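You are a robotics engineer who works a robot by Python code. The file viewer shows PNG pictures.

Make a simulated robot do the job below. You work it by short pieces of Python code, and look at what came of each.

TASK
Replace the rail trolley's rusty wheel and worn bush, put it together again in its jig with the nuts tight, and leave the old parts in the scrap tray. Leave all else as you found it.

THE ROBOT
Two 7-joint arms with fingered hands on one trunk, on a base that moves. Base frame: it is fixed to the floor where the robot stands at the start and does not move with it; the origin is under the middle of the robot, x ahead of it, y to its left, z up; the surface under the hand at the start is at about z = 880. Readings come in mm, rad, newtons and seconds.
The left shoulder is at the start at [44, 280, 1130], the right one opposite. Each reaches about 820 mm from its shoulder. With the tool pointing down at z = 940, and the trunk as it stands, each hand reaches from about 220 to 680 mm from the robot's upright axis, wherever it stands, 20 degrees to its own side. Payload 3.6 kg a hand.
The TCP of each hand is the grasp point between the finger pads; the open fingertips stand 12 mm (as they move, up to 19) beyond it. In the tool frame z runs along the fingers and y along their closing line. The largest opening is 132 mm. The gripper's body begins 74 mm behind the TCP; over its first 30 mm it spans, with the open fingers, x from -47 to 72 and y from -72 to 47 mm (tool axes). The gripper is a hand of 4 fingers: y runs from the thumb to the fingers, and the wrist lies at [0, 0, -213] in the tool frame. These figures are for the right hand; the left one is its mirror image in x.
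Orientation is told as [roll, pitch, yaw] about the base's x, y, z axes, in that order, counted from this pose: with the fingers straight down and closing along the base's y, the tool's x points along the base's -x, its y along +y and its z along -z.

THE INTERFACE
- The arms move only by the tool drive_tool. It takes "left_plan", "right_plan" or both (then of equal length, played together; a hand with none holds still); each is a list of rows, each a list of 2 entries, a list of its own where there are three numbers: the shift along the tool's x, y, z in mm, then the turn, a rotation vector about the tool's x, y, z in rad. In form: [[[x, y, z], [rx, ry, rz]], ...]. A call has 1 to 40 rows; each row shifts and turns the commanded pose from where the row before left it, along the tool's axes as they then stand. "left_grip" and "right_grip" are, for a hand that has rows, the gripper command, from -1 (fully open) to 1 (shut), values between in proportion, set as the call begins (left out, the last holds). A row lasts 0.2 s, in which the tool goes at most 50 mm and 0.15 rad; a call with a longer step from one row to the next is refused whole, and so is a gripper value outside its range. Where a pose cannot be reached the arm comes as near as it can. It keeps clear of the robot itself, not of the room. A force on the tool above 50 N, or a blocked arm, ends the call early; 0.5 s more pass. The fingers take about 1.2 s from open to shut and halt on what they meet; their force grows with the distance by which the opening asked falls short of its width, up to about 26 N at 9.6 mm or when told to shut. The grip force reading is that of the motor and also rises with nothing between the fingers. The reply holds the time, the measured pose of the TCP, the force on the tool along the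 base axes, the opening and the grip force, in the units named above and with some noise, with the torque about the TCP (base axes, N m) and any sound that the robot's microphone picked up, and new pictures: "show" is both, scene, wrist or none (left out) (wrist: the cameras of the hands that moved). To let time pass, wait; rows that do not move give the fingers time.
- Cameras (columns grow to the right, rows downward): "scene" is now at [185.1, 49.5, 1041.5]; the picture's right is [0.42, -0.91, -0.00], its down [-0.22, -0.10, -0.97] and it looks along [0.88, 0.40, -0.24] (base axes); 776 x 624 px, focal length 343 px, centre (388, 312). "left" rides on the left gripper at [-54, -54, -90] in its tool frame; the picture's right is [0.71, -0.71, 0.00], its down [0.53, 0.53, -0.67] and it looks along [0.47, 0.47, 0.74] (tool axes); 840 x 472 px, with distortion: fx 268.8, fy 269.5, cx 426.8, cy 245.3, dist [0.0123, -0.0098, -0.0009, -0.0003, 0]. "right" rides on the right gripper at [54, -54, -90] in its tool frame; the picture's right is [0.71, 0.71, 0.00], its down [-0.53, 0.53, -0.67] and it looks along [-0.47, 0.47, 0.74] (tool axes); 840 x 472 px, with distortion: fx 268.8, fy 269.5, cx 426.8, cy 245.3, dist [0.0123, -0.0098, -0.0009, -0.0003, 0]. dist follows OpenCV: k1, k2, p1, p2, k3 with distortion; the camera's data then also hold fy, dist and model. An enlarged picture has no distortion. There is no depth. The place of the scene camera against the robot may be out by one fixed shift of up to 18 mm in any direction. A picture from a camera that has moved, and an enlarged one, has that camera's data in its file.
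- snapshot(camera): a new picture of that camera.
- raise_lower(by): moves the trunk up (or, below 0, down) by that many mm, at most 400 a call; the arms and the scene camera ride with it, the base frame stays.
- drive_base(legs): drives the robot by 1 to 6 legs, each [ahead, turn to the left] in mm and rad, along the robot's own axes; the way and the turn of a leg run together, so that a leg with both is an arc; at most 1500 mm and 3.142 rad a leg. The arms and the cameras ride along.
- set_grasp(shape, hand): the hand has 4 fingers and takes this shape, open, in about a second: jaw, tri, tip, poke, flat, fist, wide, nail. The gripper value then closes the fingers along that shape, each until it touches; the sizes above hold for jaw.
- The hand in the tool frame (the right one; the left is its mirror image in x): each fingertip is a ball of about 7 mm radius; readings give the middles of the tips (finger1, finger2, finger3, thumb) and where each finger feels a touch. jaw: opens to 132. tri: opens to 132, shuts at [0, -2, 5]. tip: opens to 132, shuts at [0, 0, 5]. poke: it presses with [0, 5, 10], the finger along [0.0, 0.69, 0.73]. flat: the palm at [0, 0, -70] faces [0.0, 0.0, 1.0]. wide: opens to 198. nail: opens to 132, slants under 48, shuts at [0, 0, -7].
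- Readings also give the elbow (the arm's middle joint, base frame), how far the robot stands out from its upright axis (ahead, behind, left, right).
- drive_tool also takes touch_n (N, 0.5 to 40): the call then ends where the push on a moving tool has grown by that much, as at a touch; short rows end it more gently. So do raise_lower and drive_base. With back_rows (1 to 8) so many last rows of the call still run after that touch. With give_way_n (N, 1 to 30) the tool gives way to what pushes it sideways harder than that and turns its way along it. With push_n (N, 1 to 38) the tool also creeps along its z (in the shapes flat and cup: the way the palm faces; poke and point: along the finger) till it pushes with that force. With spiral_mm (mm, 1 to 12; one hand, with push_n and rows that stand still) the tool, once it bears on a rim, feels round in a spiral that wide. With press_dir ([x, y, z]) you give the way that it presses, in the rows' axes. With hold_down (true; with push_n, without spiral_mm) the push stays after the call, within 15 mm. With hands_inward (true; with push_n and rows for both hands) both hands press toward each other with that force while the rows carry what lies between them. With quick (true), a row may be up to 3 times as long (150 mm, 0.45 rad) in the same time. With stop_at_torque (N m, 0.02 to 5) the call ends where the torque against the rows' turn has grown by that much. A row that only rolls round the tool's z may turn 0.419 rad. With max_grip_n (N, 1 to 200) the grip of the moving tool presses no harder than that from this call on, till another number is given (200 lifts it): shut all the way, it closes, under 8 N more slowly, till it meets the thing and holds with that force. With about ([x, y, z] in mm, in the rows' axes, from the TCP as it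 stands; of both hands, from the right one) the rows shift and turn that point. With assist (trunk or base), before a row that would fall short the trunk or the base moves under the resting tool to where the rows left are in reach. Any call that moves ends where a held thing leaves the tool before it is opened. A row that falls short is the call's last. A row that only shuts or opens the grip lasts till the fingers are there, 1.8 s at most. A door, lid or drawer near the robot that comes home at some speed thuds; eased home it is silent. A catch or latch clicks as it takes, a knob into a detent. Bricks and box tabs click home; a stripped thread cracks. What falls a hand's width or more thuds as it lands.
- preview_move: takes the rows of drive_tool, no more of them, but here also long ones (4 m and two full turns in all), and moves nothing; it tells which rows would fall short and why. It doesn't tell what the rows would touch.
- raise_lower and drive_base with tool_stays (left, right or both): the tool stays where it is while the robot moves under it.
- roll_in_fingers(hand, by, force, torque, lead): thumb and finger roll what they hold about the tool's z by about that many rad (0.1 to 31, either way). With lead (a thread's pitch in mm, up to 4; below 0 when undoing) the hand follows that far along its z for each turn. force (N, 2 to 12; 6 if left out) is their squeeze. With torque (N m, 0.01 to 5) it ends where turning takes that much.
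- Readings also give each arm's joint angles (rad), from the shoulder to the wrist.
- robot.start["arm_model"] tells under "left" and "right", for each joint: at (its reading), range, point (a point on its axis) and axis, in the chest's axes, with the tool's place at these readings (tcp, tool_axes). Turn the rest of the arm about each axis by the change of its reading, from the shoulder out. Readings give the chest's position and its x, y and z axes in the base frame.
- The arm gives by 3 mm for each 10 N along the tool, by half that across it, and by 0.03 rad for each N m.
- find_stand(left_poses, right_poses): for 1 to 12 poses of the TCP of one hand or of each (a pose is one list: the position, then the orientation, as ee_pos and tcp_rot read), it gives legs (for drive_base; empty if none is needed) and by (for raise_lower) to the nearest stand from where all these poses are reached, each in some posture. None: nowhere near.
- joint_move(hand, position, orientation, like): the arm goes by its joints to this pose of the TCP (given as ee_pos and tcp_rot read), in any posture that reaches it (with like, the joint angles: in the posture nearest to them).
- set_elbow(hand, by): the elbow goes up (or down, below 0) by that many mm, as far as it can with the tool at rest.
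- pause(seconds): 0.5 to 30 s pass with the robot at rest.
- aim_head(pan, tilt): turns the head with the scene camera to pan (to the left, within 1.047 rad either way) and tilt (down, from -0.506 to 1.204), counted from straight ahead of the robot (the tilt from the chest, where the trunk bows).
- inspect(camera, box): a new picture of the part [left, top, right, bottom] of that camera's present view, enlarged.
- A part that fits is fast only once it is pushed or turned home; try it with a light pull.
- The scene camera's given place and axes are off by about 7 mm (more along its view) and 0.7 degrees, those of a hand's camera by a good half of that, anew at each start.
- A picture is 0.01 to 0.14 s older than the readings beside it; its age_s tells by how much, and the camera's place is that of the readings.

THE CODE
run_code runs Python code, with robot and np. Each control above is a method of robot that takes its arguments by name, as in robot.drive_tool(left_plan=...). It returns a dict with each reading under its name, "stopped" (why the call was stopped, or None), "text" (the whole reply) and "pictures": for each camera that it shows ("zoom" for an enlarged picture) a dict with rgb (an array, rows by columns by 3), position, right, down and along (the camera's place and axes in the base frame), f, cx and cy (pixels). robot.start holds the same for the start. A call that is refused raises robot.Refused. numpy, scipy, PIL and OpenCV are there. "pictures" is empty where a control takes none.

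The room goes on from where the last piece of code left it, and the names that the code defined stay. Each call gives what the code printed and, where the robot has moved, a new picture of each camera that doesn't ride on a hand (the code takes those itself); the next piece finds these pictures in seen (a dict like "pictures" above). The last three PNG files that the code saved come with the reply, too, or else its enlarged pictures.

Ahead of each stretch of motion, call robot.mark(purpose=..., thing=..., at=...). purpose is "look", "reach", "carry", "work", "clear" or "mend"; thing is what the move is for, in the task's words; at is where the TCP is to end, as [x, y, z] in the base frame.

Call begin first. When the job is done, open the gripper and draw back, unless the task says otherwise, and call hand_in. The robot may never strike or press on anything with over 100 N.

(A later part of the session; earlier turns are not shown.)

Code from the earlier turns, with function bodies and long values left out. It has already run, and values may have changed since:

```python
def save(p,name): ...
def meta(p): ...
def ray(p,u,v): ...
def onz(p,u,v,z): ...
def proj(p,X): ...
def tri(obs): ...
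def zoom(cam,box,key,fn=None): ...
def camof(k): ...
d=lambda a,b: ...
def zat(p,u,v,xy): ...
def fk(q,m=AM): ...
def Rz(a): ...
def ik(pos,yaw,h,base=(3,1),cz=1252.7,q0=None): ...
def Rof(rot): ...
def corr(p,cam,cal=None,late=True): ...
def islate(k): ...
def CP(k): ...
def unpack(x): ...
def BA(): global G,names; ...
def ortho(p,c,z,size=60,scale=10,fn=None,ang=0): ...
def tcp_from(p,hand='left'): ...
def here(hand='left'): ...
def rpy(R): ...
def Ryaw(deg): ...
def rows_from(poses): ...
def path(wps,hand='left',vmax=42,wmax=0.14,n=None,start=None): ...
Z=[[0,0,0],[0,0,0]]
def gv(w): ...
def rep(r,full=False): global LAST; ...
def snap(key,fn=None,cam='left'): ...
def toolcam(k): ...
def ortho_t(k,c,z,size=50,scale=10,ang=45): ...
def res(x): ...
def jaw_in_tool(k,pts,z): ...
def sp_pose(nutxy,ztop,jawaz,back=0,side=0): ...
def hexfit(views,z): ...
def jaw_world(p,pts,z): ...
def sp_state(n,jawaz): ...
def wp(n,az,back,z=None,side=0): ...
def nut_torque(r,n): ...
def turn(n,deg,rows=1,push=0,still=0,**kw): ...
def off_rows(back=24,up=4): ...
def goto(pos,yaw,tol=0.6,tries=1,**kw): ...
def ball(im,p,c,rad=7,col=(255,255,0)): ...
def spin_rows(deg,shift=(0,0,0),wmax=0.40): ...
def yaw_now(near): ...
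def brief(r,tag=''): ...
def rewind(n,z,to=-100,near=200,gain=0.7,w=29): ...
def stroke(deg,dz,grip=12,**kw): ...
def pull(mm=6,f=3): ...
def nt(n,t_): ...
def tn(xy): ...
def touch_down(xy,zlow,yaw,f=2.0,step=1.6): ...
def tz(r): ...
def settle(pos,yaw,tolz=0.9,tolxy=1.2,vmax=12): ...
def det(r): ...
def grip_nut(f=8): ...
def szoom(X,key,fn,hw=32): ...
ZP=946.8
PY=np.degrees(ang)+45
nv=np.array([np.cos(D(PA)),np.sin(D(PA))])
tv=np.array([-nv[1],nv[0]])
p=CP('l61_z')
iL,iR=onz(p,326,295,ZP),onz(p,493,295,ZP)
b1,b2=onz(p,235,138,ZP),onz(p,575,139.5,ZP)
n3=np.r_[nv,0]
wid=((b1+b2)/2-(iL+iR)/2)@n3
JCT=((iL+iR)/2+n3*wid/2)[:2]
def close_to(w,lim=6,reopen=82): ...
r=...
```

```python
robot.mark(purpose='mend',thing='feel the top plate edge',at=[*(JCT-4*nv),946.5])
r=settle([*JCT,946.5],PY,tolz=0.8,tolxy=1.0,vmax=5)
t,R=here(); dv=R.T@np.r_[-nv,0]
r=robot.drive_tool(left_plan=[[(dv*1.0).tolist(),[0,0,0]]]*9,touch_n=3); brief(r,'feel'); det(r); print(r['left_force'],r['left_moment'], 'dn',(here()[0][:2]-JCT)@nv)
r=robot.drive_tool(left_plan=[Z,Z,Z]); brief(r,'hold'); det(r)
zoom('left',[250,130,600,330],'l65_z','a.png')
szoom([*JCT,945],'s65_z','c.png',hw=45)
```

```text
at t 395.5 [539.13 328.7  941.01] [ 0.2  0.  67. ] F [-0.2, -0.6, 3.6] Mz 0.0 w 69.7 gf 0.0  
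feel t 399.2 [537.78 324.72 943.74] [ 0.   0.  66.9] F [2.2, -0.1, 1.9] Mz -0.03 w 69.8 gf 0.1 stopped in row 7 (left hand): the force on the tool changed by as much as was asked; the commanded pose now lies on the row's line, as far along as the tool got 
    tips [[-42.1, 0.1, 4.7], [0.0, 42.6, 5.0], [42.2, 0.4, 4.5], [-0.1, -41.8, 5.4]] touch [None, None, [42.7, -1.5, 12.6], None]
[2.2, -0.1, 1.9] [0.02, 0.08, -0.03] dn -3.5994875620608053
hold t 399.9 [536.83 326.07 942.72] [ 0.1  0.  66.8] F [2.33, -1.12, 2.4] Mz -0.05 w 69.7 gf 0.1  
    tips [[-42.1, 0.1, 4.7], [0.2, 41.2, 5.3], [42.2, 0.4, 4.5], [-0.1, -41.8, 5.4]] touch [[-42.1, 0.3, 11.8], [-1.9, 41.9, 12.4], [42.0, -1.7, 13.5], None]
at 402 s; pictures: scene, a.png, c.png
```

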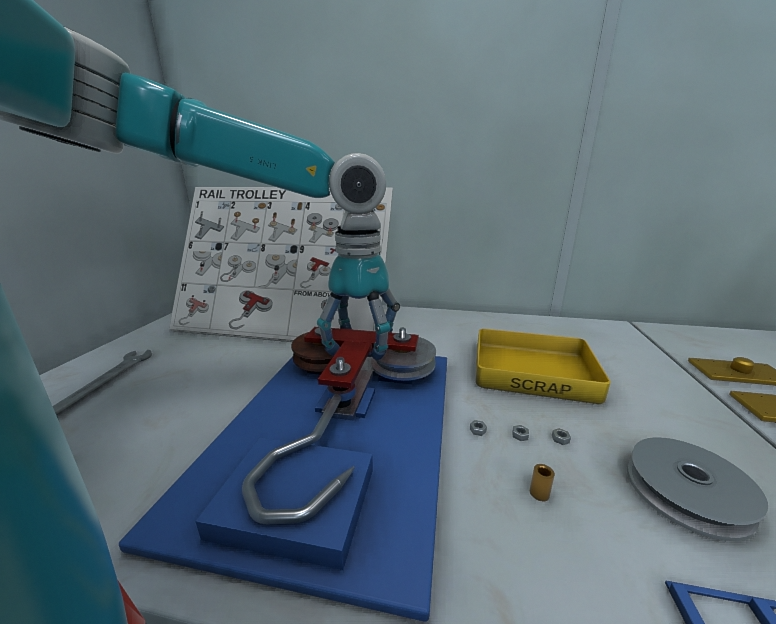

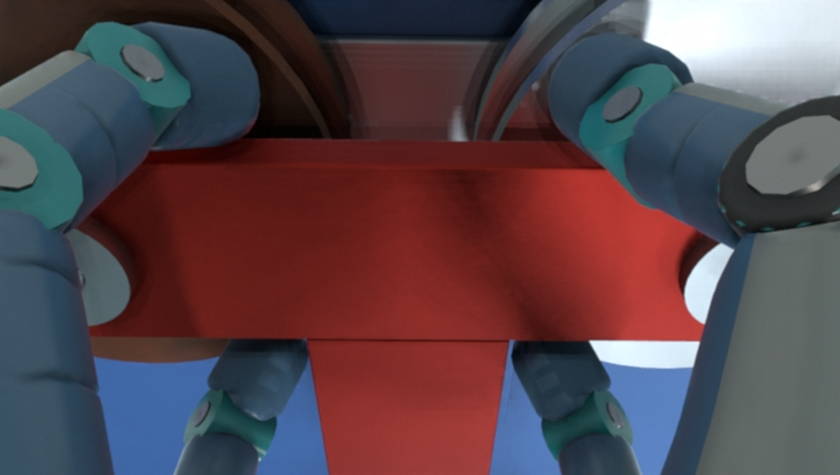

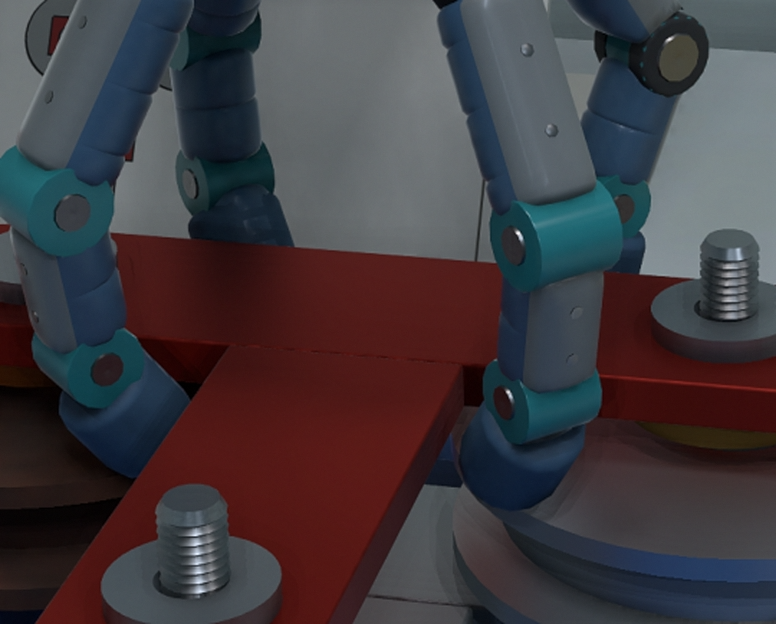

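```python
t,R=here()
r=robot.drive_tool(left_plan=[[[0,0,-2.5],[0,0,0]],[[0,0,-2.5],[0,0,0]],Z,Z]); brief(r,'up'); det(r)
t,R=here(); dv=R.T@np.r_[-nv,0]
for i in range(4):
    r=robot.drive_tool(left_plan=[[(dv*1.2).tolist(),[0,0,0]],Z,Z,Z]); brief(r,'feel'); det(r)
    F=np.array(r['left_mean force']); print('   Fn %.2f Ft %.2f Fz %.2f'%(F[:2]@nv,F[:2]@tv,F[2]),'dn %.2f'%((here()[0][:2]-JCT)@nv))
    if np.linalg.norm(F)>3: break
szoom([*JCT,945],'s66_z','c.png',hw=45)
```

```text
up t 403.1 [536.36 326.5  946.71] [ 0.1  0.1 67. ] F [0.15, 0.4, 0.32] Mz -0.03 w 70.0 gf 0.1  
    tips [[-42.1, 0.1, 4.7], [-0.5, 41.0, 5.0], [41.1, 0.1, 5.0], [-0.1, -41.8, 5.4]] touch [[-37.7, 4.2, 4.9], None, None, None]
feel t 404.0 [536.   326.18 946.99] [ 0.1  0.1 67. ] F [0.68, 0.25, -0.27] Mz -0.01 w 70.0 gf 0.1  
    tips [[-42.1, 0.1, 4.7], [-0.5, 41.0, 5.0], [41.1, 0.1, 5.0], [-0.1, -41.8, 5.4]] touch [[-37.2, 4.3, 5.1], None, None, [3.2, -37.0, 4.8]]
   Fn 0.72 Ft -0.01 Fz -0.27 dn -4.73
feel t 405.0 [536.05 325.79 946.83] [ 0.  0. 67.] F [3.28, 0.77, -0.52] Mz 0.0 w 69.9 gf 0.1  
    tips [[-42.1, 0.1, 4.7], [-0.5, 41.0, 5.0], [41.1, 0.1, 5.0], [-0.1, -41.8, 5.4]] touch [[-38.7, 3.0, 4.9], None, None, [3.8, -37.9, 4.7]]
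   Fn 3.34 Ft -0.47 Fz -0.52 dn -4.83
at 405 s; pictures: scene, c.png
```

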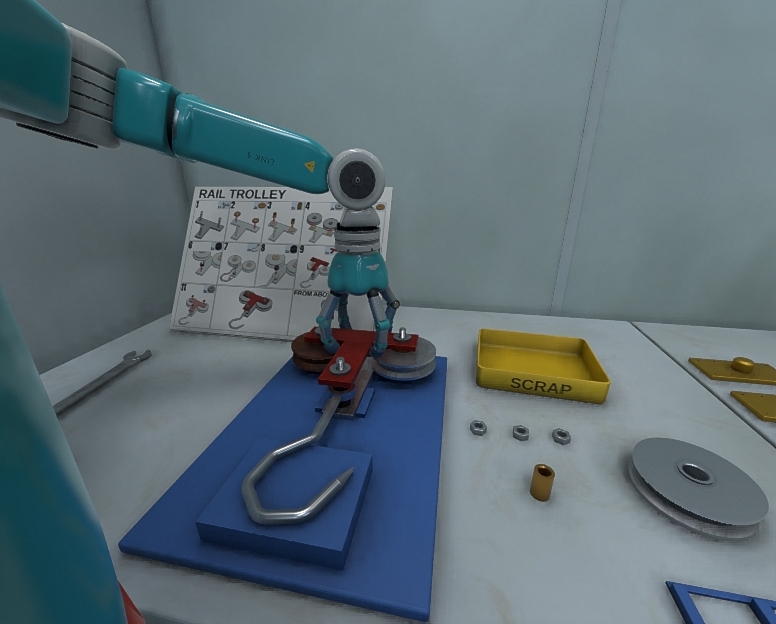

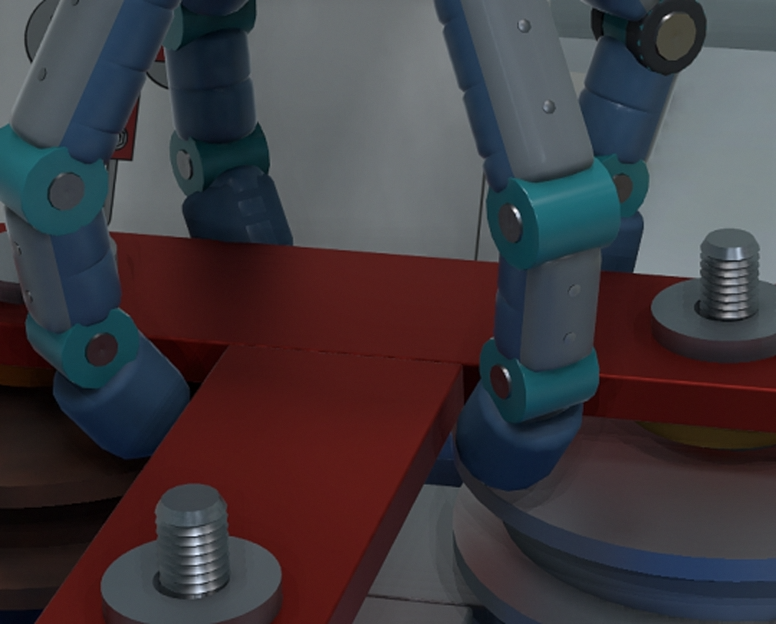

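```python
print(r['chest position'],r['left_joint angles'])
t,R=here(); e=np.r_[JCT,946.0]-t
r=robot.drive_tool(left_plan=[[(R.T@e/2).tolist(),[0,0,0]]]*2+[Z,Z]); brief(r,'centre'); det(r)
def watch(r,tag):
    print(tag,'t',r['time_s'],'ee',r['left_ee_pos'],'cam',here()[0],'F',r['left_force'],'mean',r.get('left_mean force'),'w',r['left_grip_width'],'gf',r['left_finger_force'],r['stopped'] or ''); det(r)
z0=here()[0][2]
for w in (63,59,55.5):
    r=robot.drive_tool(left_plan=[Z],left_grip=gv(w),max_grip_n=3); watch(r,'ask %g'%w)
    if r['left_ee_pos'][2]>z0+3 or np.linalg.norm(r['left_force'])>6:
        r=robot.drive_tool(left_plan=[[[0,0,0.05],[0,0,0]]],left_grip=gv(68)); watch(r,'reopened'); break
szoom([*JCT,945],'s67_z','c.png',hw=45)
```

```text
[7.7, 13.8, 1258.1] [0.543, 1.499, -0.812, 1.833, -1.674, 1.285, 0.445]
centre t 405.9 [539.6  326.77 947.09] [ 0.1  0.1 67. ] F [0.64, -0.06, 0.07] Mz 0.01 w 68.8 gf 0.0  
    tips [[-39.6, -0.9, 5.2], [-0.5, 41.0, 5.0], [41.1, 0.1, 5.0], [0.5, -40.9, 5.5]] touch None
ask 63 t 407.0 ee [538.6, 326.2, 946.0] cam [539.96 325.76 948.  ] F [4.1, -0.3, 0.4] mean [1.01, 0.54, 0.24] w 62.3 gf 0.0 
    tips [[-37.6, 0.7, 4.8], [0.6, 39.1, 6.3], [37.6, 0.3, 4.8], [-0.4, -39.2, 5.8]] touch None
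ask 59 t 407.7 ee [540.4, 326.4, 947.0] cam [539.64 326.52 947.45] F [2.7, 4.1, 7.1] mean [1.39, 1.22, 0.71] w 59.7 gf 1.7 
    tips [[-35.5, -0.5, 4.3], [-0.1, 36.3, 4.0], [36.1, 0.6, 5.1], [-0.2, -34.6, 4.0]] touch None
reopened t 408.6 ee [538.5, 325.6, 945.9] cam [538.27 325.51 946.05] F [0.4, 0.2, -0.3] mean None w 67.4 gf 0.1 
    tips [[-40.1, -0.1, 4.7], [0.2, 40.1, 4.7], [40.1, -0.6, 4.9], [-0.7, -41.3, 5.0]] touch None
at 409 s; pictures: scene, c.png
```

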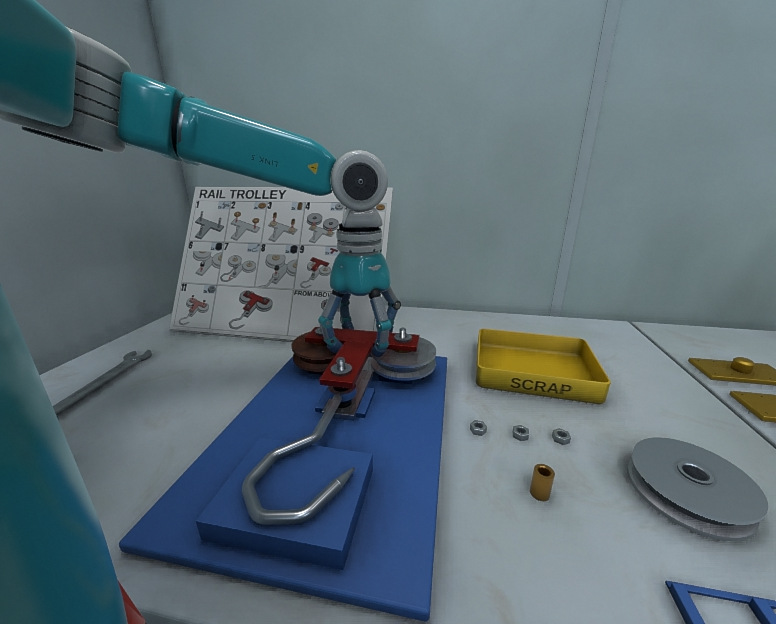

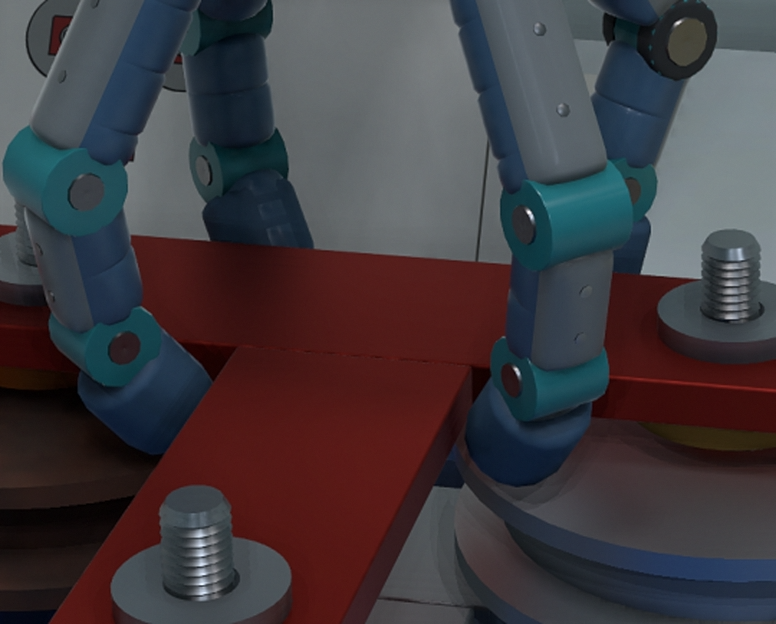

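```python
t,R=here(); e=np.r_[JCT,943.5]-t
r=robot.drive_tool(left_plan=[[(R.T@e/2).tolist(),[0,0,0]]]*2+[Z]); brief(r,'centre'); det(r)
r=robot.drive_tool(left_plan=[Z,Z,Z],push_n=4); watch(r,'press')
r=robot.drive_tool(left_plan=[Z,Z],push_n=4,left_grip=gv(50),max_grip_n=8); watch(r,'close')
if r['left_ee_pos'][2]>950 or np.linalg.norm(r['left_force'])>20:
    r=robot.drive_tool(left_plan=[[[0,0,0.05],[0,0,0]]],left_grip=gv(68)); watch(r,'reopened')
zoom('left',[250,130,600,330],'l68_z','a.png')
szoom([*JCT,945],'s68_z','c.png',hw=60)
```

```text
centre t 409.2 [542.16 327.71 943.28] [-0.   0.1 67. ] F [-0.2, -0.4, 0.3] Mz 0.0 w 68.0 gf 0.0  
    tips [[-40.1, -0.1, 4.7], [0.4, 41.0, 5.2], [40.5, 0.6, 4.6], [-0.7, -41.3, 5.0]] touch None
press t 410.0 ee [543.2, 327.5, 941.6] cam [543.22 325.36 942.15] F [0.4, 0.7, 3.6] mean [-0.63, 0.25, 2.39] w 68.3 gf 0.0 
    tips [[-40.1, -0.1, 4.7], [0.4, 41.0, 5.2], [40.5, 0.6, 4.6], [-0.7, -41.3, 5.0]] touch [[-41.0, 0.8, 11.9], [-1.1, 41.3, 12.4], [41.0, -0.2, 12.8], None]
close t 412.2 ee [543.3, 327.0, 947.9] cam [543.86 326.41 948.3 ] F [0.6, 4.2, 22.6] mean [-1.08, 1.03, 6.56] w 54.2 gf 8.3 
    tips [[-28.5, 0.5, 4.3], [-0.7, 35.0, 3.8], [34.8, -0.3, 3.9], [0.6, -29.8, 4.2]] touch None
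reopened t 414.2 ee [541.1, 326.7, 942.2] cam [542.61 325.97 942.08] F [-1.6, 0.1, 7.8] mean None w 67.3 gf 0.1 
    tips [[-40.0, -0.4, 5.2], [-0.3, 40.0, 5.4], [40.5, -0.4, 5.3], [-0.2, -40.2, 5.5]] touch None
at 414 s; pictures: scene, a.png, c.png
```

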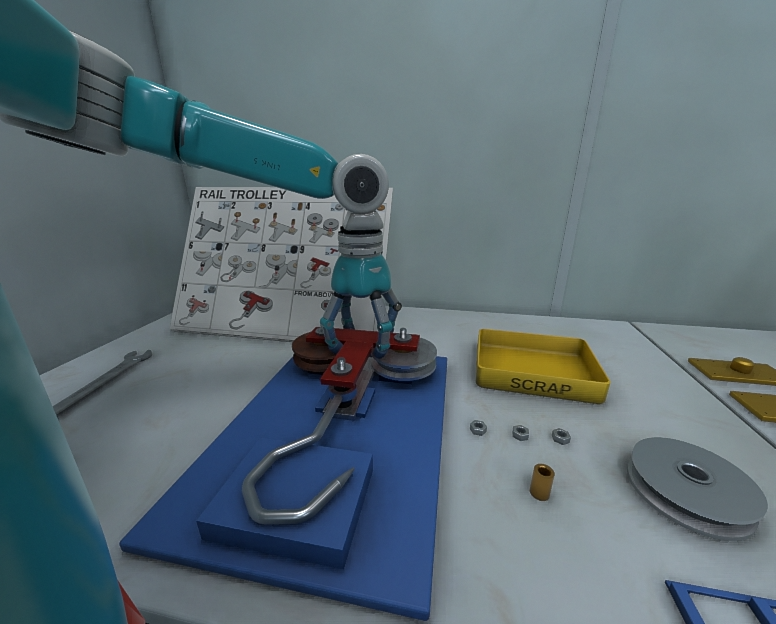

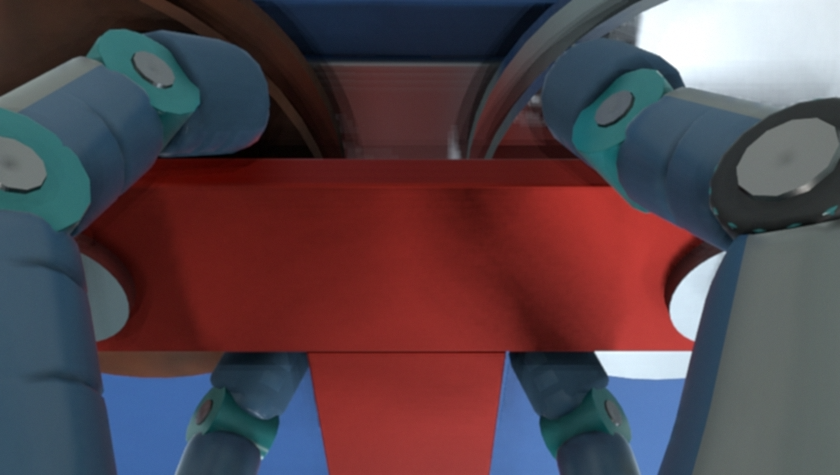

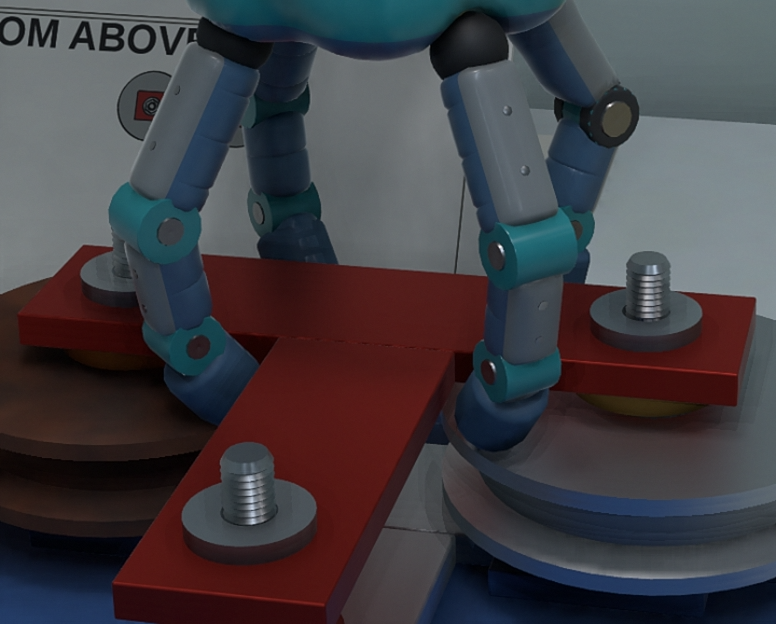

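```python
import inspect as _ins
s=robot.snapshot(camera='left')
from PIL import Image
Image.fromarray(s['pictures']['left']['rgb']).save('w.png')
print(s['text'])
```

```text
taken
at 414 s; pictures: w.png
```

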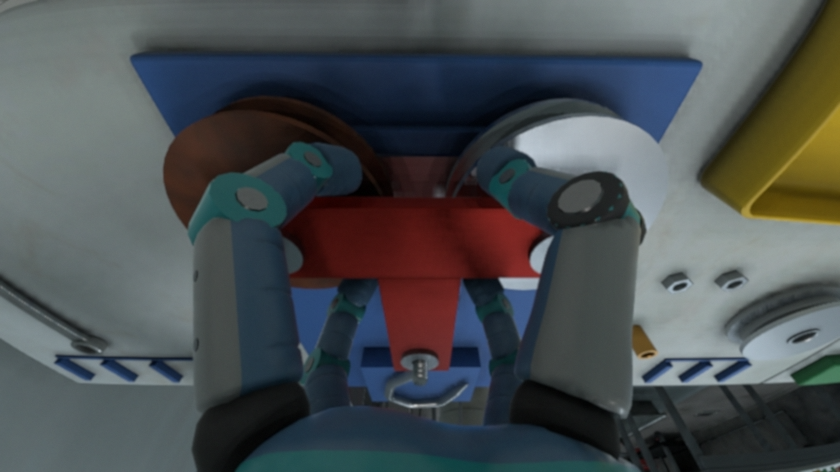

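```python
szoom([535,322,950],'a','a.png',hw=62)
zoom('left',[270,110,570,280],'b','b.png')
r=robot.pause(seconds=0.5); watch(r,'now'); print(r['text'])
```

```text
now t 414.7 ee [541.3, 326.7, 942.2] cam [542.75 325.99 941.94] F [-0.9, -0.2, 7.9] mean [-0.37, -0.44, 5.35] w 67.8 gf 0.1 
    tips [[-40.4, 0.2, 5.4], [-0.4, 41.4, 4.7], [40.5, -0.4, 5.3], [-0.2, -40.2, 5.5]] touch None
time_s: 414.7
left_ee_pos: [541.3, 326.7, 942.2]
left_tcp_rot: [0.0, 0.0, 1.165]
left_force: [-0.9, -0.2, 7.9]
left_mean force: [-0.37, -0.44, 5.35]
left_moment: [0.04, 0.11, -0.07]
left_grip_width: 67.8
left_finger_force: 0.1
left_shape: jaw
left_fingertips: [[-40.4, 0.2, 5.4], [-0.4, 41.4, 4.7], [40.5, -0.4, 5.3], [-0.2, -40.2, 5.5]]
left_joint angles: [0.552, 1.475, -0.819, 1.794, -1.682, 1.29, 0.419]
left_elbow: [333.2, 507.1, 1238.7]
right_ee_pos: [269.1, -332.0, 1237.1]
right_tcp_rot: [0.0, -0.001, -0.378]
right_force: [-0.1, -0.2, -0.2]
right_mean force: [0.01, -0.03, -0.33]
right_moment: [-0.01, -0.01, -0.02]
right_grip_width: 131.7
right_finger_force: 0.1
right_shape: jaw
right_fingertips: [[71.6, -0.2, 5.2], [-0.2, 72.3, 5.2], [-72.1, -0.5, 4.2], [0.0, -73.3, 5.0]]
right_joint angles: [1.71, 1.197, -1.119, 1.99, 2.012, -1.754, -0.342]
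right_elbow: [64.2, -525.8, 1386.8]
trunk travel left (down, up): [-534.0, 141.0]
robot x, y, heading: [6.5, 13.4, -0.379]
stands out: [463.0, 261.0, 643.0, 543.0]
chest position: [7.4, 14.5, 1257.7]
chest axes: [[0.9298, -0.368, -0.0059], [0.3681, 0.9298, 0.0004], [0.0053, -0.0025, 1.0]]
head pan, tilt: [0.948, 0.379]
stops so far: 2, the hardest at 71 N
at 415 s; pictures: scene, a.png, b.png
```

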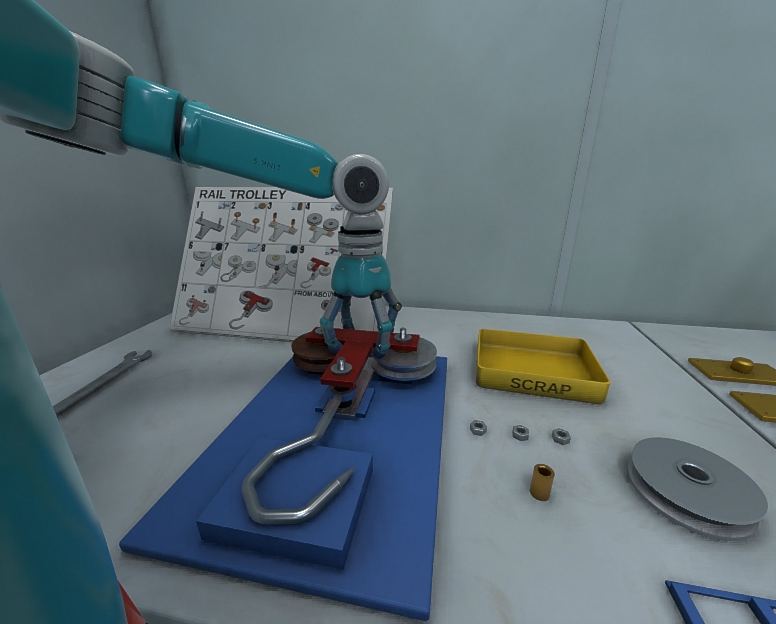

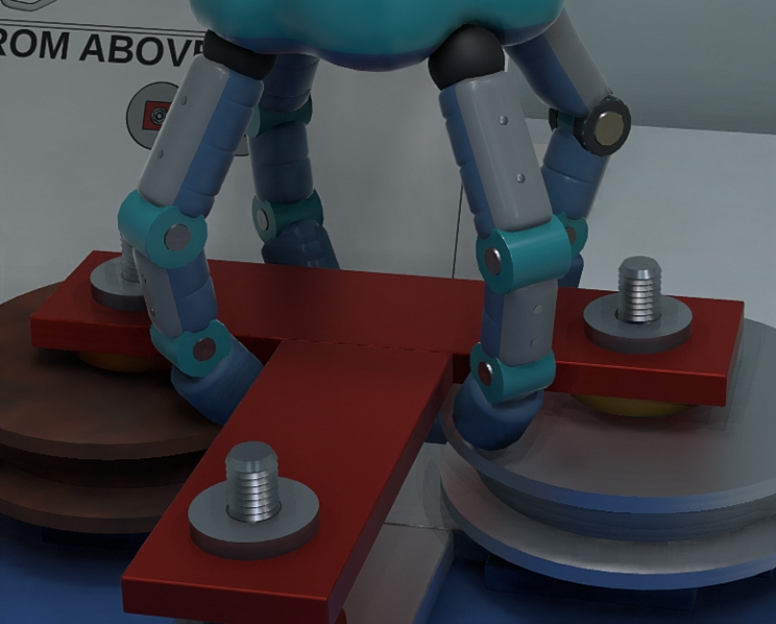

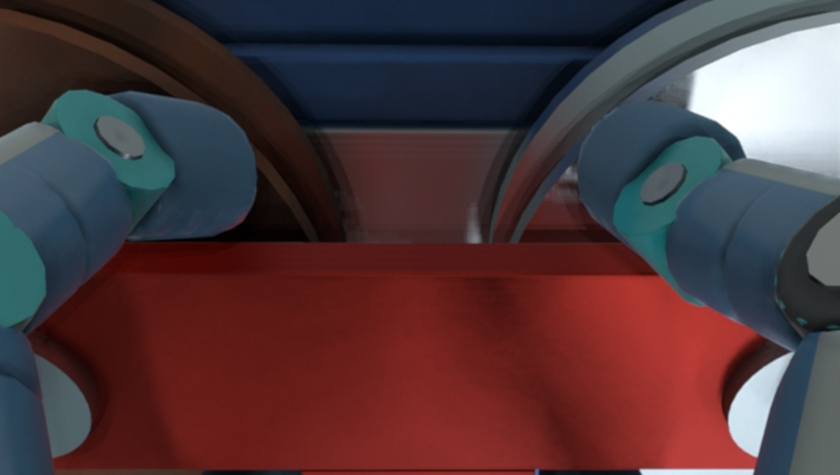

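```python
robot.mark(purpose='work',thing='top plate',at=[542,326,956])
up=lambda d:[[0,0,-d],[0,0,0]]
r=robot.drive_tool(left_plan=[up(1.0),Z,up(2),up(3),up(3),up(3),up(2),Z,Z],left_grip=gv(46),max_grip_n=10)
watch(r,'lift'); print(r['left_moment'])
szoom([535,322,950],'a','a.png',hw=62)
zoom('left',[270,110,570,280],'b','b.png')
```

```text
lift t 416.9 ee [538.2, 327.7, 956.0] cam [542.5  325.13 958.21] F [-7.8, 4.5, 5.1] mean None w 39.1 gf 10.2 stopped in row 6 (left hand): the force on the tool passed its limit at 69 N (the readings are from after the stop); the commanded pose is now the measured one
    tips [[-14.9, 0.3, -0.2], [-0.5, 27.9, 3.8], [12.9, -0.1, 0.2], [0.4, -18.0, 1.6]] touch None
[0.09, 0.2, -0.07]
at 417 s; hardest force stop 69 N; pictures: scene, a.png, b.png
```

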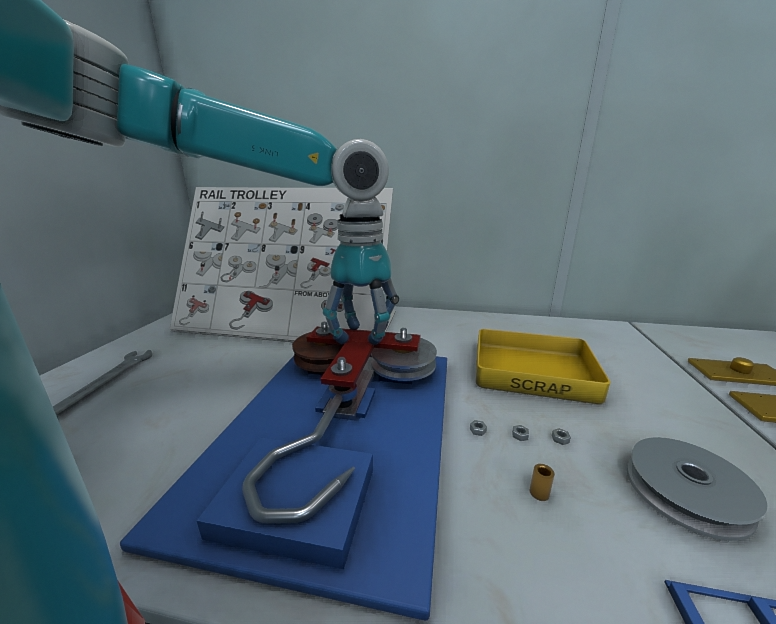

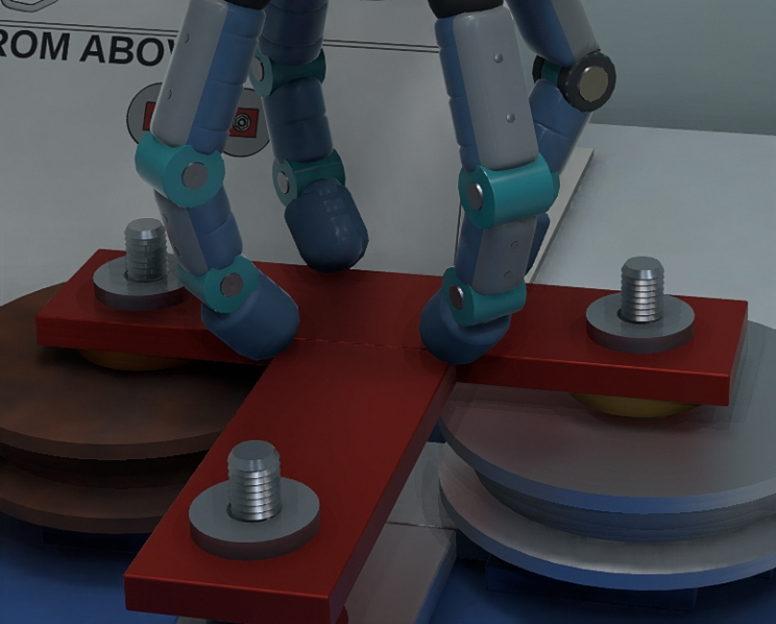

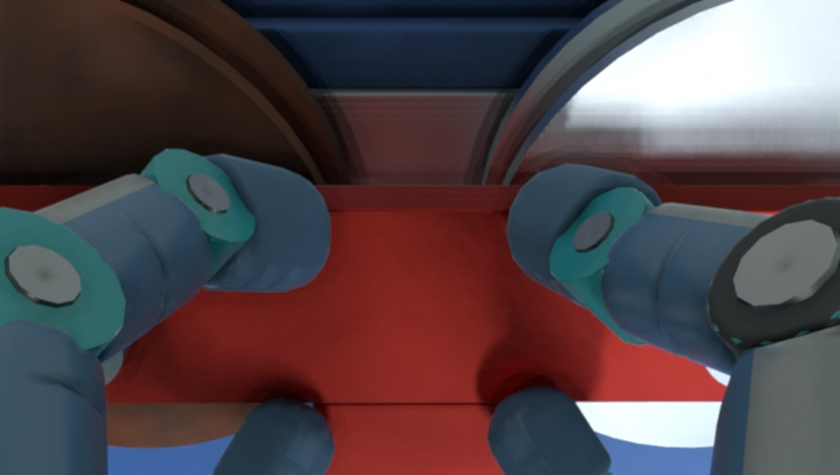

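```python
robot.mark(purpose='mend',thing='top plate',at=[542,326,975])
r=robot.drive_tool(left_plan=[up(8),up(8),Z],left_grip=gv(46),max_grip_n=5)
watch(r,'up'); print(r['text'])
szoom([535,322,950],'a','a.png',hw=62)
```

```text
up t 418.3 ee [541.4, 326.6, 969.9] cam [542.43 326.71 971.07] F [-0.6, -0.5, 0.1] mean None w 45.4 gf 0.0 
    tips [[-29.5, 0.3, 5.3], [0.2, 30.2, 4.5], [30.7, 0.5, 5.0], [-0.2, -29.6, 5.9]] touch None
time_s: 418.3
left_ee_pos: [541.4, 326.6, 969.9]
left_tcp_rot: [-0.006, 0.005, 1.159]
left_force: [-0.6, -0.5, 0.1]
left_moment: [0.03, 0.0, 0.03]
left_grip_width: 45.4
left_finger_force: 0.0
left_shape: jaw
left_fingertips: [[-29.5, 0.3, 5.3], [0.2, 30.2, 4.5], [30.7, 0.5, 5.0], [-0.2, -29.6, 5.9]]
left_joint angles: [0.572, 1.524, -0.785, 1.827, -1.63, 1.321, 0.412]
left_elbow: [328.0, 513.5, 1254.9]
right_ee_pos: [269.0, -331.3, 1236.9]
right_tcp_rot: [0.0, 0.001, -0.378]
right_force: [0.0, 0.3, 0.0]
right_moment: [-0.01, -0.01, 0.03]
right_grip_width: 131.7
right_finger_force: 0.1
right_shape: jaw
right_fingertips: [[71.6, -0.2, 5.2], [-0.2, 72.3, 5.2], [-72.1, -0.5, 4.2], [0.0, -73.3, 5.0]]
right_joint angles: [1.71, 1.197, -1.119, 1.99, 2.012, -1.752, -0.342]
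right_elbow: [64.2, -525.8, 1386.8]
left joints allow a turn about the tool's z of: [3.316, -2.618]
trunk travel left (down, up): [-534.0, 141.0]
robot x, y, heading: [6.5, 13.4, -0.379]
stands out: [463.0, 261.0, 647.0, 542.0]
chest position: [8.4, 14.8, 1257.1]
chest axes: [[0.9298, -0.368, -0.0064], [0.3681, 0.9298, -0.0002], [0.006, -0.0022, 1.0]]
head pan, tilt: [0.948, 0.379]
stops so far: 3, the hardest at 71 N
at 418 s; pictures: scene, a.png
```

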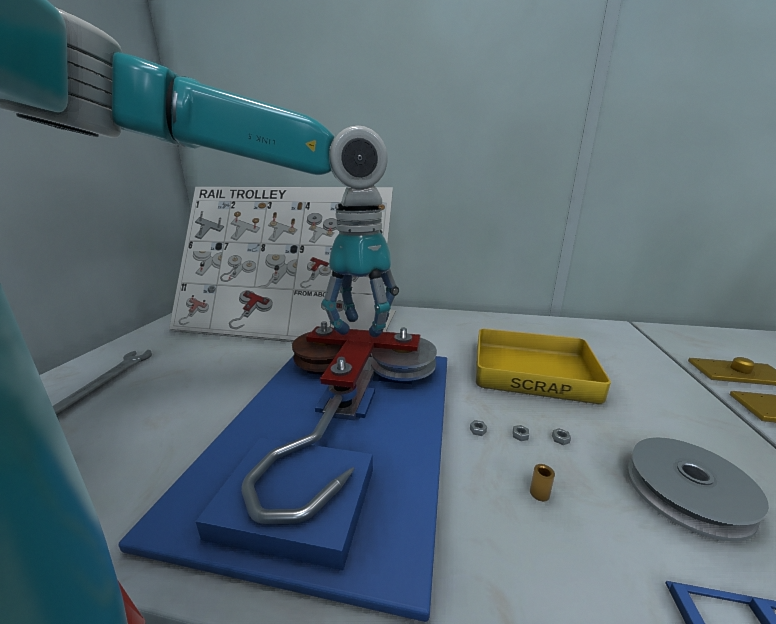

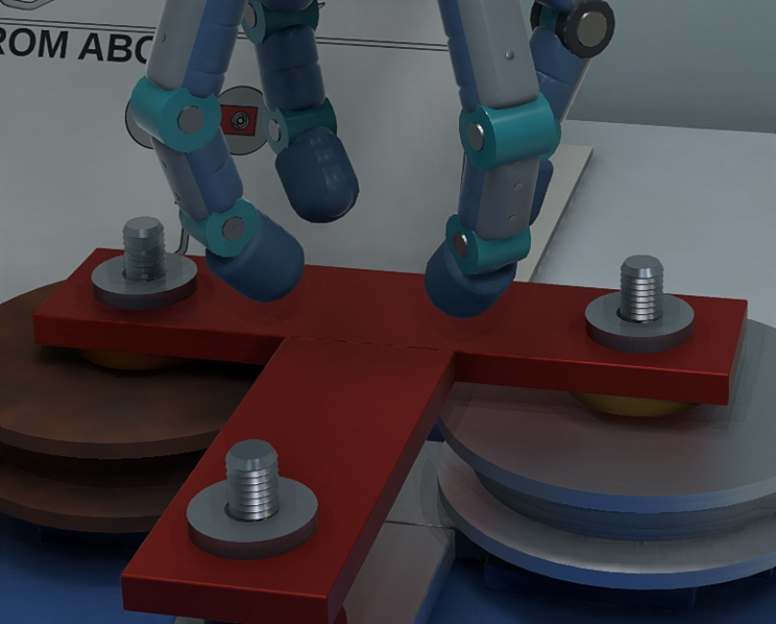

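```python
robot.mark(purpose='reach',thing='steel washer',at=[447.7,290.2,975])
r=robot.set_grasp(shape='nail',hand='left'); watch(r,'nail'); print(r['text'][:1200])
szoom([535,322,975],'a','a.png',hw=110)
snap('w','w.png')
```

```text
nail t 419.2 ee [541.2, 326.8, 970.0] cam [542.23 326.93 971.16] F [-0.1, 0.6, -0.5] mean None w 127.0 gf 0.2 
    tips [[-89.4, 0.1, -3.8], [0.3, 70.6, 6.5], [90.2, -0.1, -4.2], [0.2, -70.8, 5.7]] touch None
time_s: 419.2
left_ee_pos: [541.2, 326.8, 970.0]
left_tcp_rot: [-0.006, 0.005, 1.159]
left_force: [-0.1, 0.6, -0.5]
left_moment: [-0.01, -0.02, 0.02]
left_grip_width: 127.0
left_finger_force: 0.2
left_shape: nail
left_fingertips: [[-89.4, 0.1, -3.8], [0.3, 70.6, 6.5], [90.2, -0.1, -4.2], [0.2, -70.8, 5.7]]
left_joint angles: [0.572, 1.524, -0.785, 1.827, -1.63, 1.321, 0.412]
left_elbow: [330.6, 516.2, 1253.5]
right_ee_pos: [268.7, -331.4, 1236.8]
right_tcp_rot: [0.0, 0.001, -0.378]
right_force: [-0.2, 0.3, -0.9]
right_moment: [0.02, 0.02, -0.02]
right_grip_width: 131.7
right_finger_force: 0.1
right_shape: jaw
right_fingertips: [[71.6, -0.2, 5.2], [-0.2, 72.3, 5.2], [-72.1, -0.5, 4.2], [0.0, -73.3, 5.0]]
right_joint angles: [1.71, 1.197, -1.119, 1.991, 2.012, -1.752, -0.34]
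right_elbow: [64.2, -525.8, 1386.8]
trunk travel left (down, up): [-534.0, 141.0]
robot x, y, heading: [6.5, 13.4, -0.379]
stands out: [464.0, 261.0, 647.0, 542.0]
chest position: [8.2, 14.7, 1257.1]
chest axes: [[0.9298, -0.368, -0.0063], [0.3681, 0.9298, 0.0], [0.0059, -0.0023, 1.0]]
head pan, tilt: [0.948, 0.379]
stops so far: 3, the hardest at 71 N
at 419 s; pictures: scene, a.png, w.png
```

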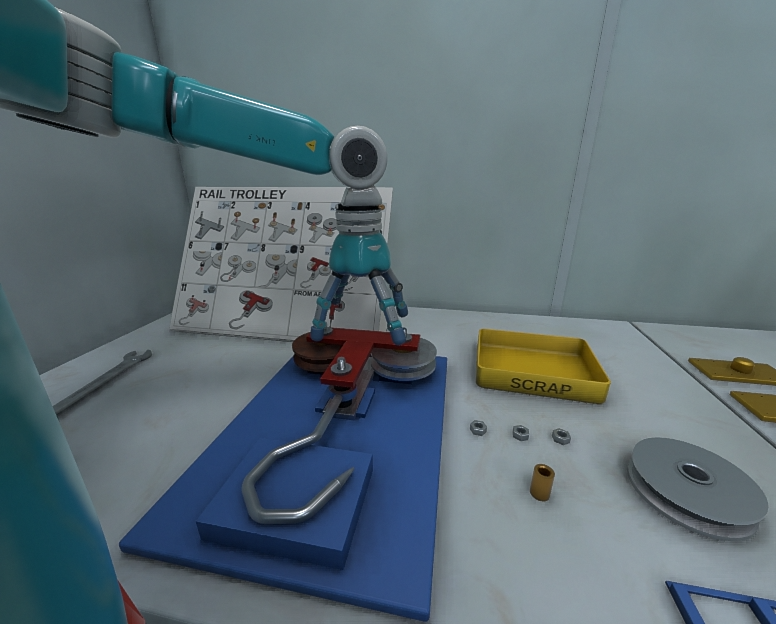

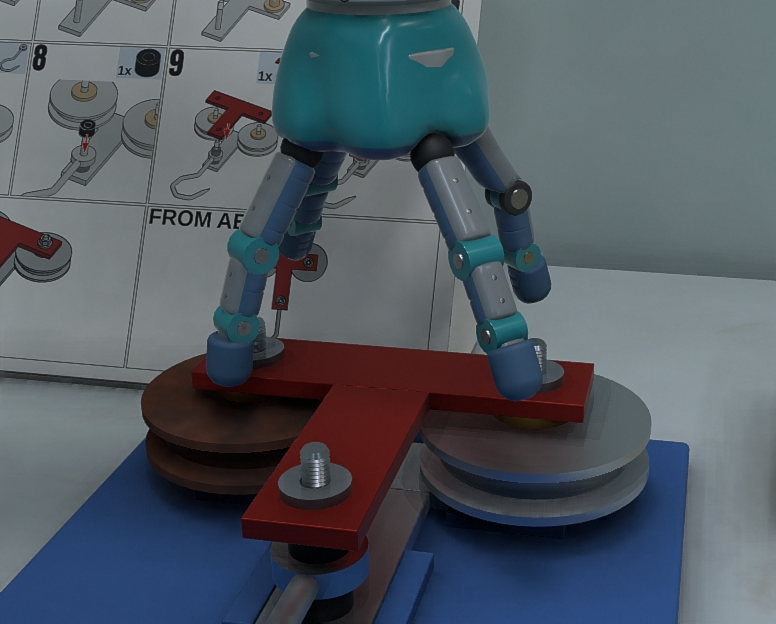

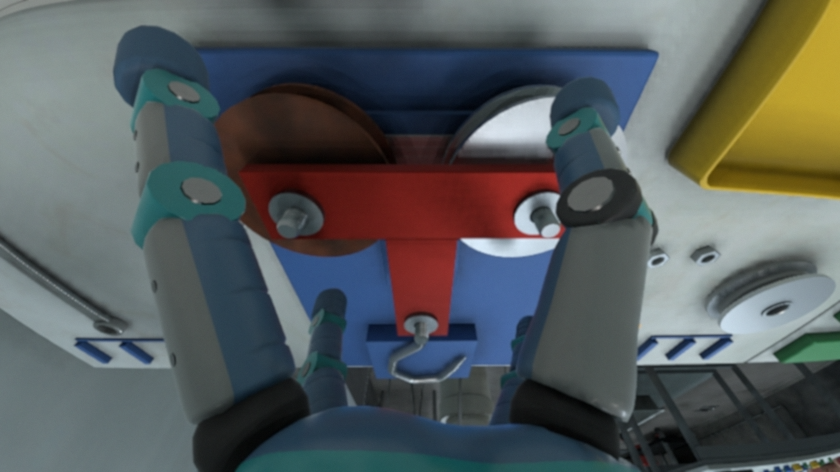

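```python
robot.mark(purpose='reach',thing='steel washer',at=[447.7,290.2,972])
r=robot.drive_tool(left_plan=path([([505,312,984],67),([447.7,290.2,976],67)])+[Z],left_grip=gv(35),max_grip_n=5)
watch(r,'over C')
szoom([447.7,290.2,965],'a','a.png',hw=70)
zoom('left',[320,150,520,310],'b','b.png')
```

```text
over C t 420.9 ee [447.9, 289.1, 973.8] cam [448.66 289.13 974.29] F [-0.5, -0.6, -0.2] mean None w 49.5 gf 0.2 
    tips [[-94.8, 0.3, -8.4], [0.5, 26.2, -6.1], [94.2, 0.0, -7.3], [0.7, -32.2, -3.0]] touch None
at 421 s; pictures: scene, a.png, b.png
```

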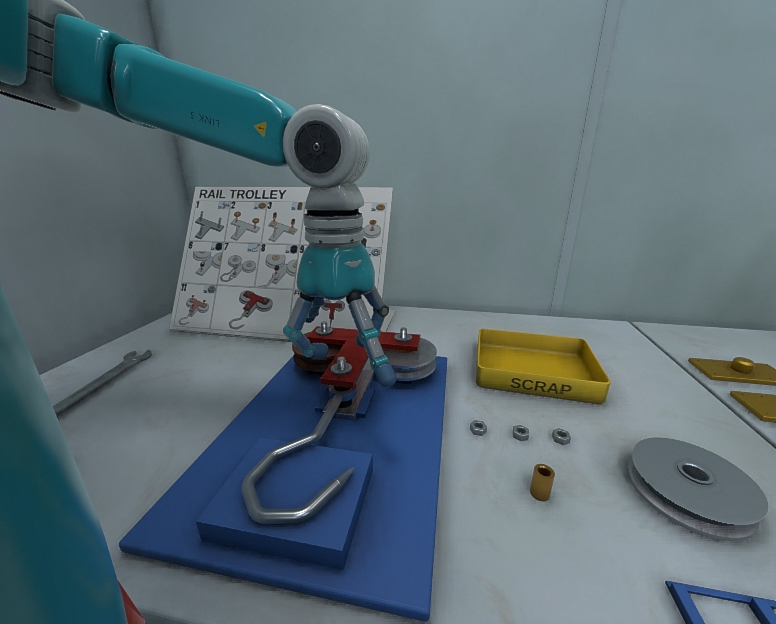

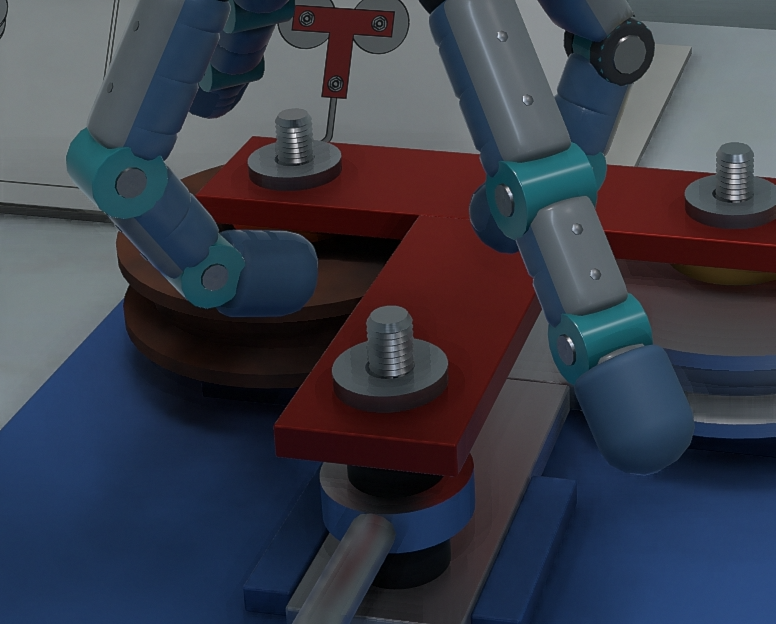

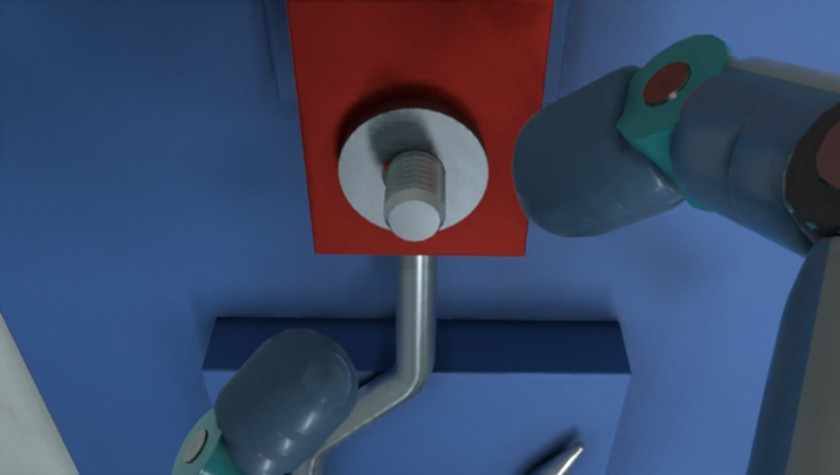

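```python
r=robot.pause(seconds=0.5); watch(r,'now')
szoom([447.7,290.2,965],'a','a.png',hw=55)
zoom('left',[320,150,520,310],'b','b.png')
```

```text
now t 421.8 ee [448.0, 289.0, 973.8] cam [448.66 289.02 974.3 ] F [-0.2, -0.2, -0.3] mean [0.46, 0.16, -0.45] w 35.7 gf 0.1 
    tips [[-94.7, 0.5, -6.6], [-0.6, 23.9, -6.9], [94.2, 0.0, -7.3], [-0.2, -23.9, -6.3]] touch None
at 422 s; pictures: scene, a.png, b.png
```

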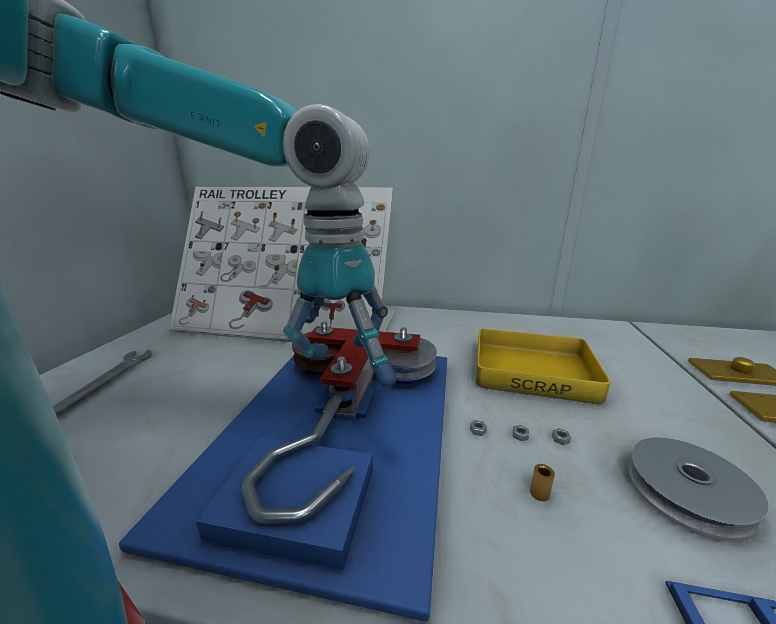

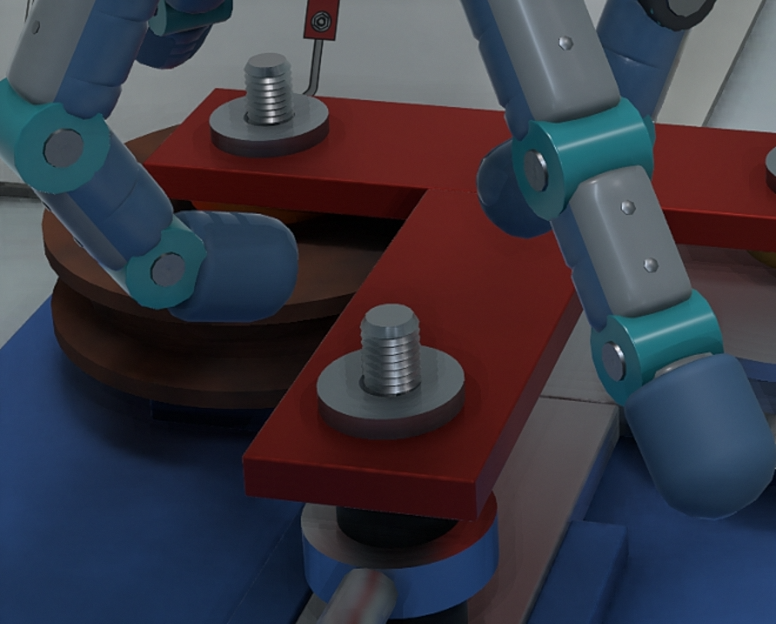

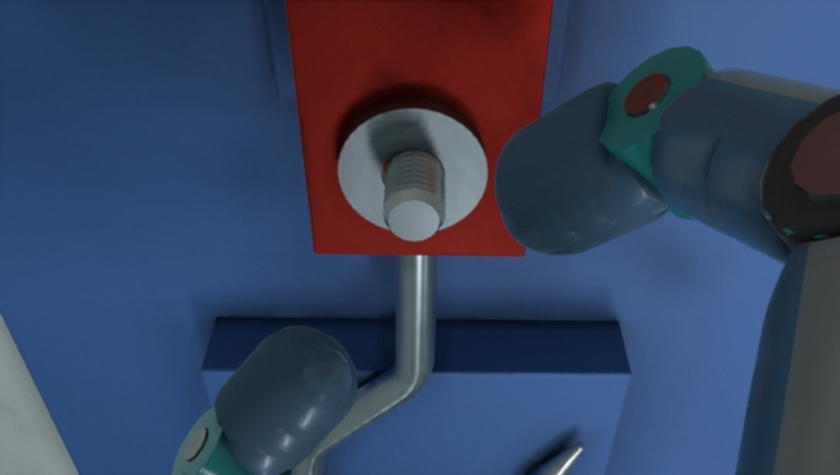

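```python
robot.mark(purpose='reach',thing='steel washer',at=[447.6,290.5,948])
r=robot.drive_tool(left_plan=path([([447.6,290.5,953],67)],vmax=12)); watch(r,'down')
r=robot.drive_tool(left_plan=[Z]*4,push_n=3); watch(r,'press'); print([l for l in r['text'].split('\n') if not l.startswith(('left_','right_','chest','head','trunk','robot','stands'))])
szoom([447.7,290.2,955],'a','a.png',hw=55)
zoom('left',[320,150,520,310],'b','b.png')
```

```text
down t 423.1 ee [444.8, 290.0, 952.3] cam [446.05 290.89 952.38] F [0.2, -0.1, -0.4] mean None w 34.7 gf 0.1 
    tips [[-90.2, -0.7, -4.3], [-0.6, 23.9, -6.9], [90.5, 0.9, -4.0], [0.7, -23.6, -7.0]] touch None
press t 424.4 ee [446.8, 291.3, 948.1] cam [445.91 290.31 948.33] F [0.4, -0.6, -0.2] mean [-0.02, -0.06, 0.31] w 34.7 gf 0.0 
    tips [[-90.2, -0.7, -4.3], [-0.6, 23.9, -6.9], [90.3, -0.8, -4.8], [0.7, -23.6, -7.0]] touch None
['time_s: 424.4', "left joints allow a turn about the tool's z of: [3.665, -2.269]", 'stops so far: 3, the hardest at 71 N']
at 424 s; pictures: scene, a.png, b.png
```

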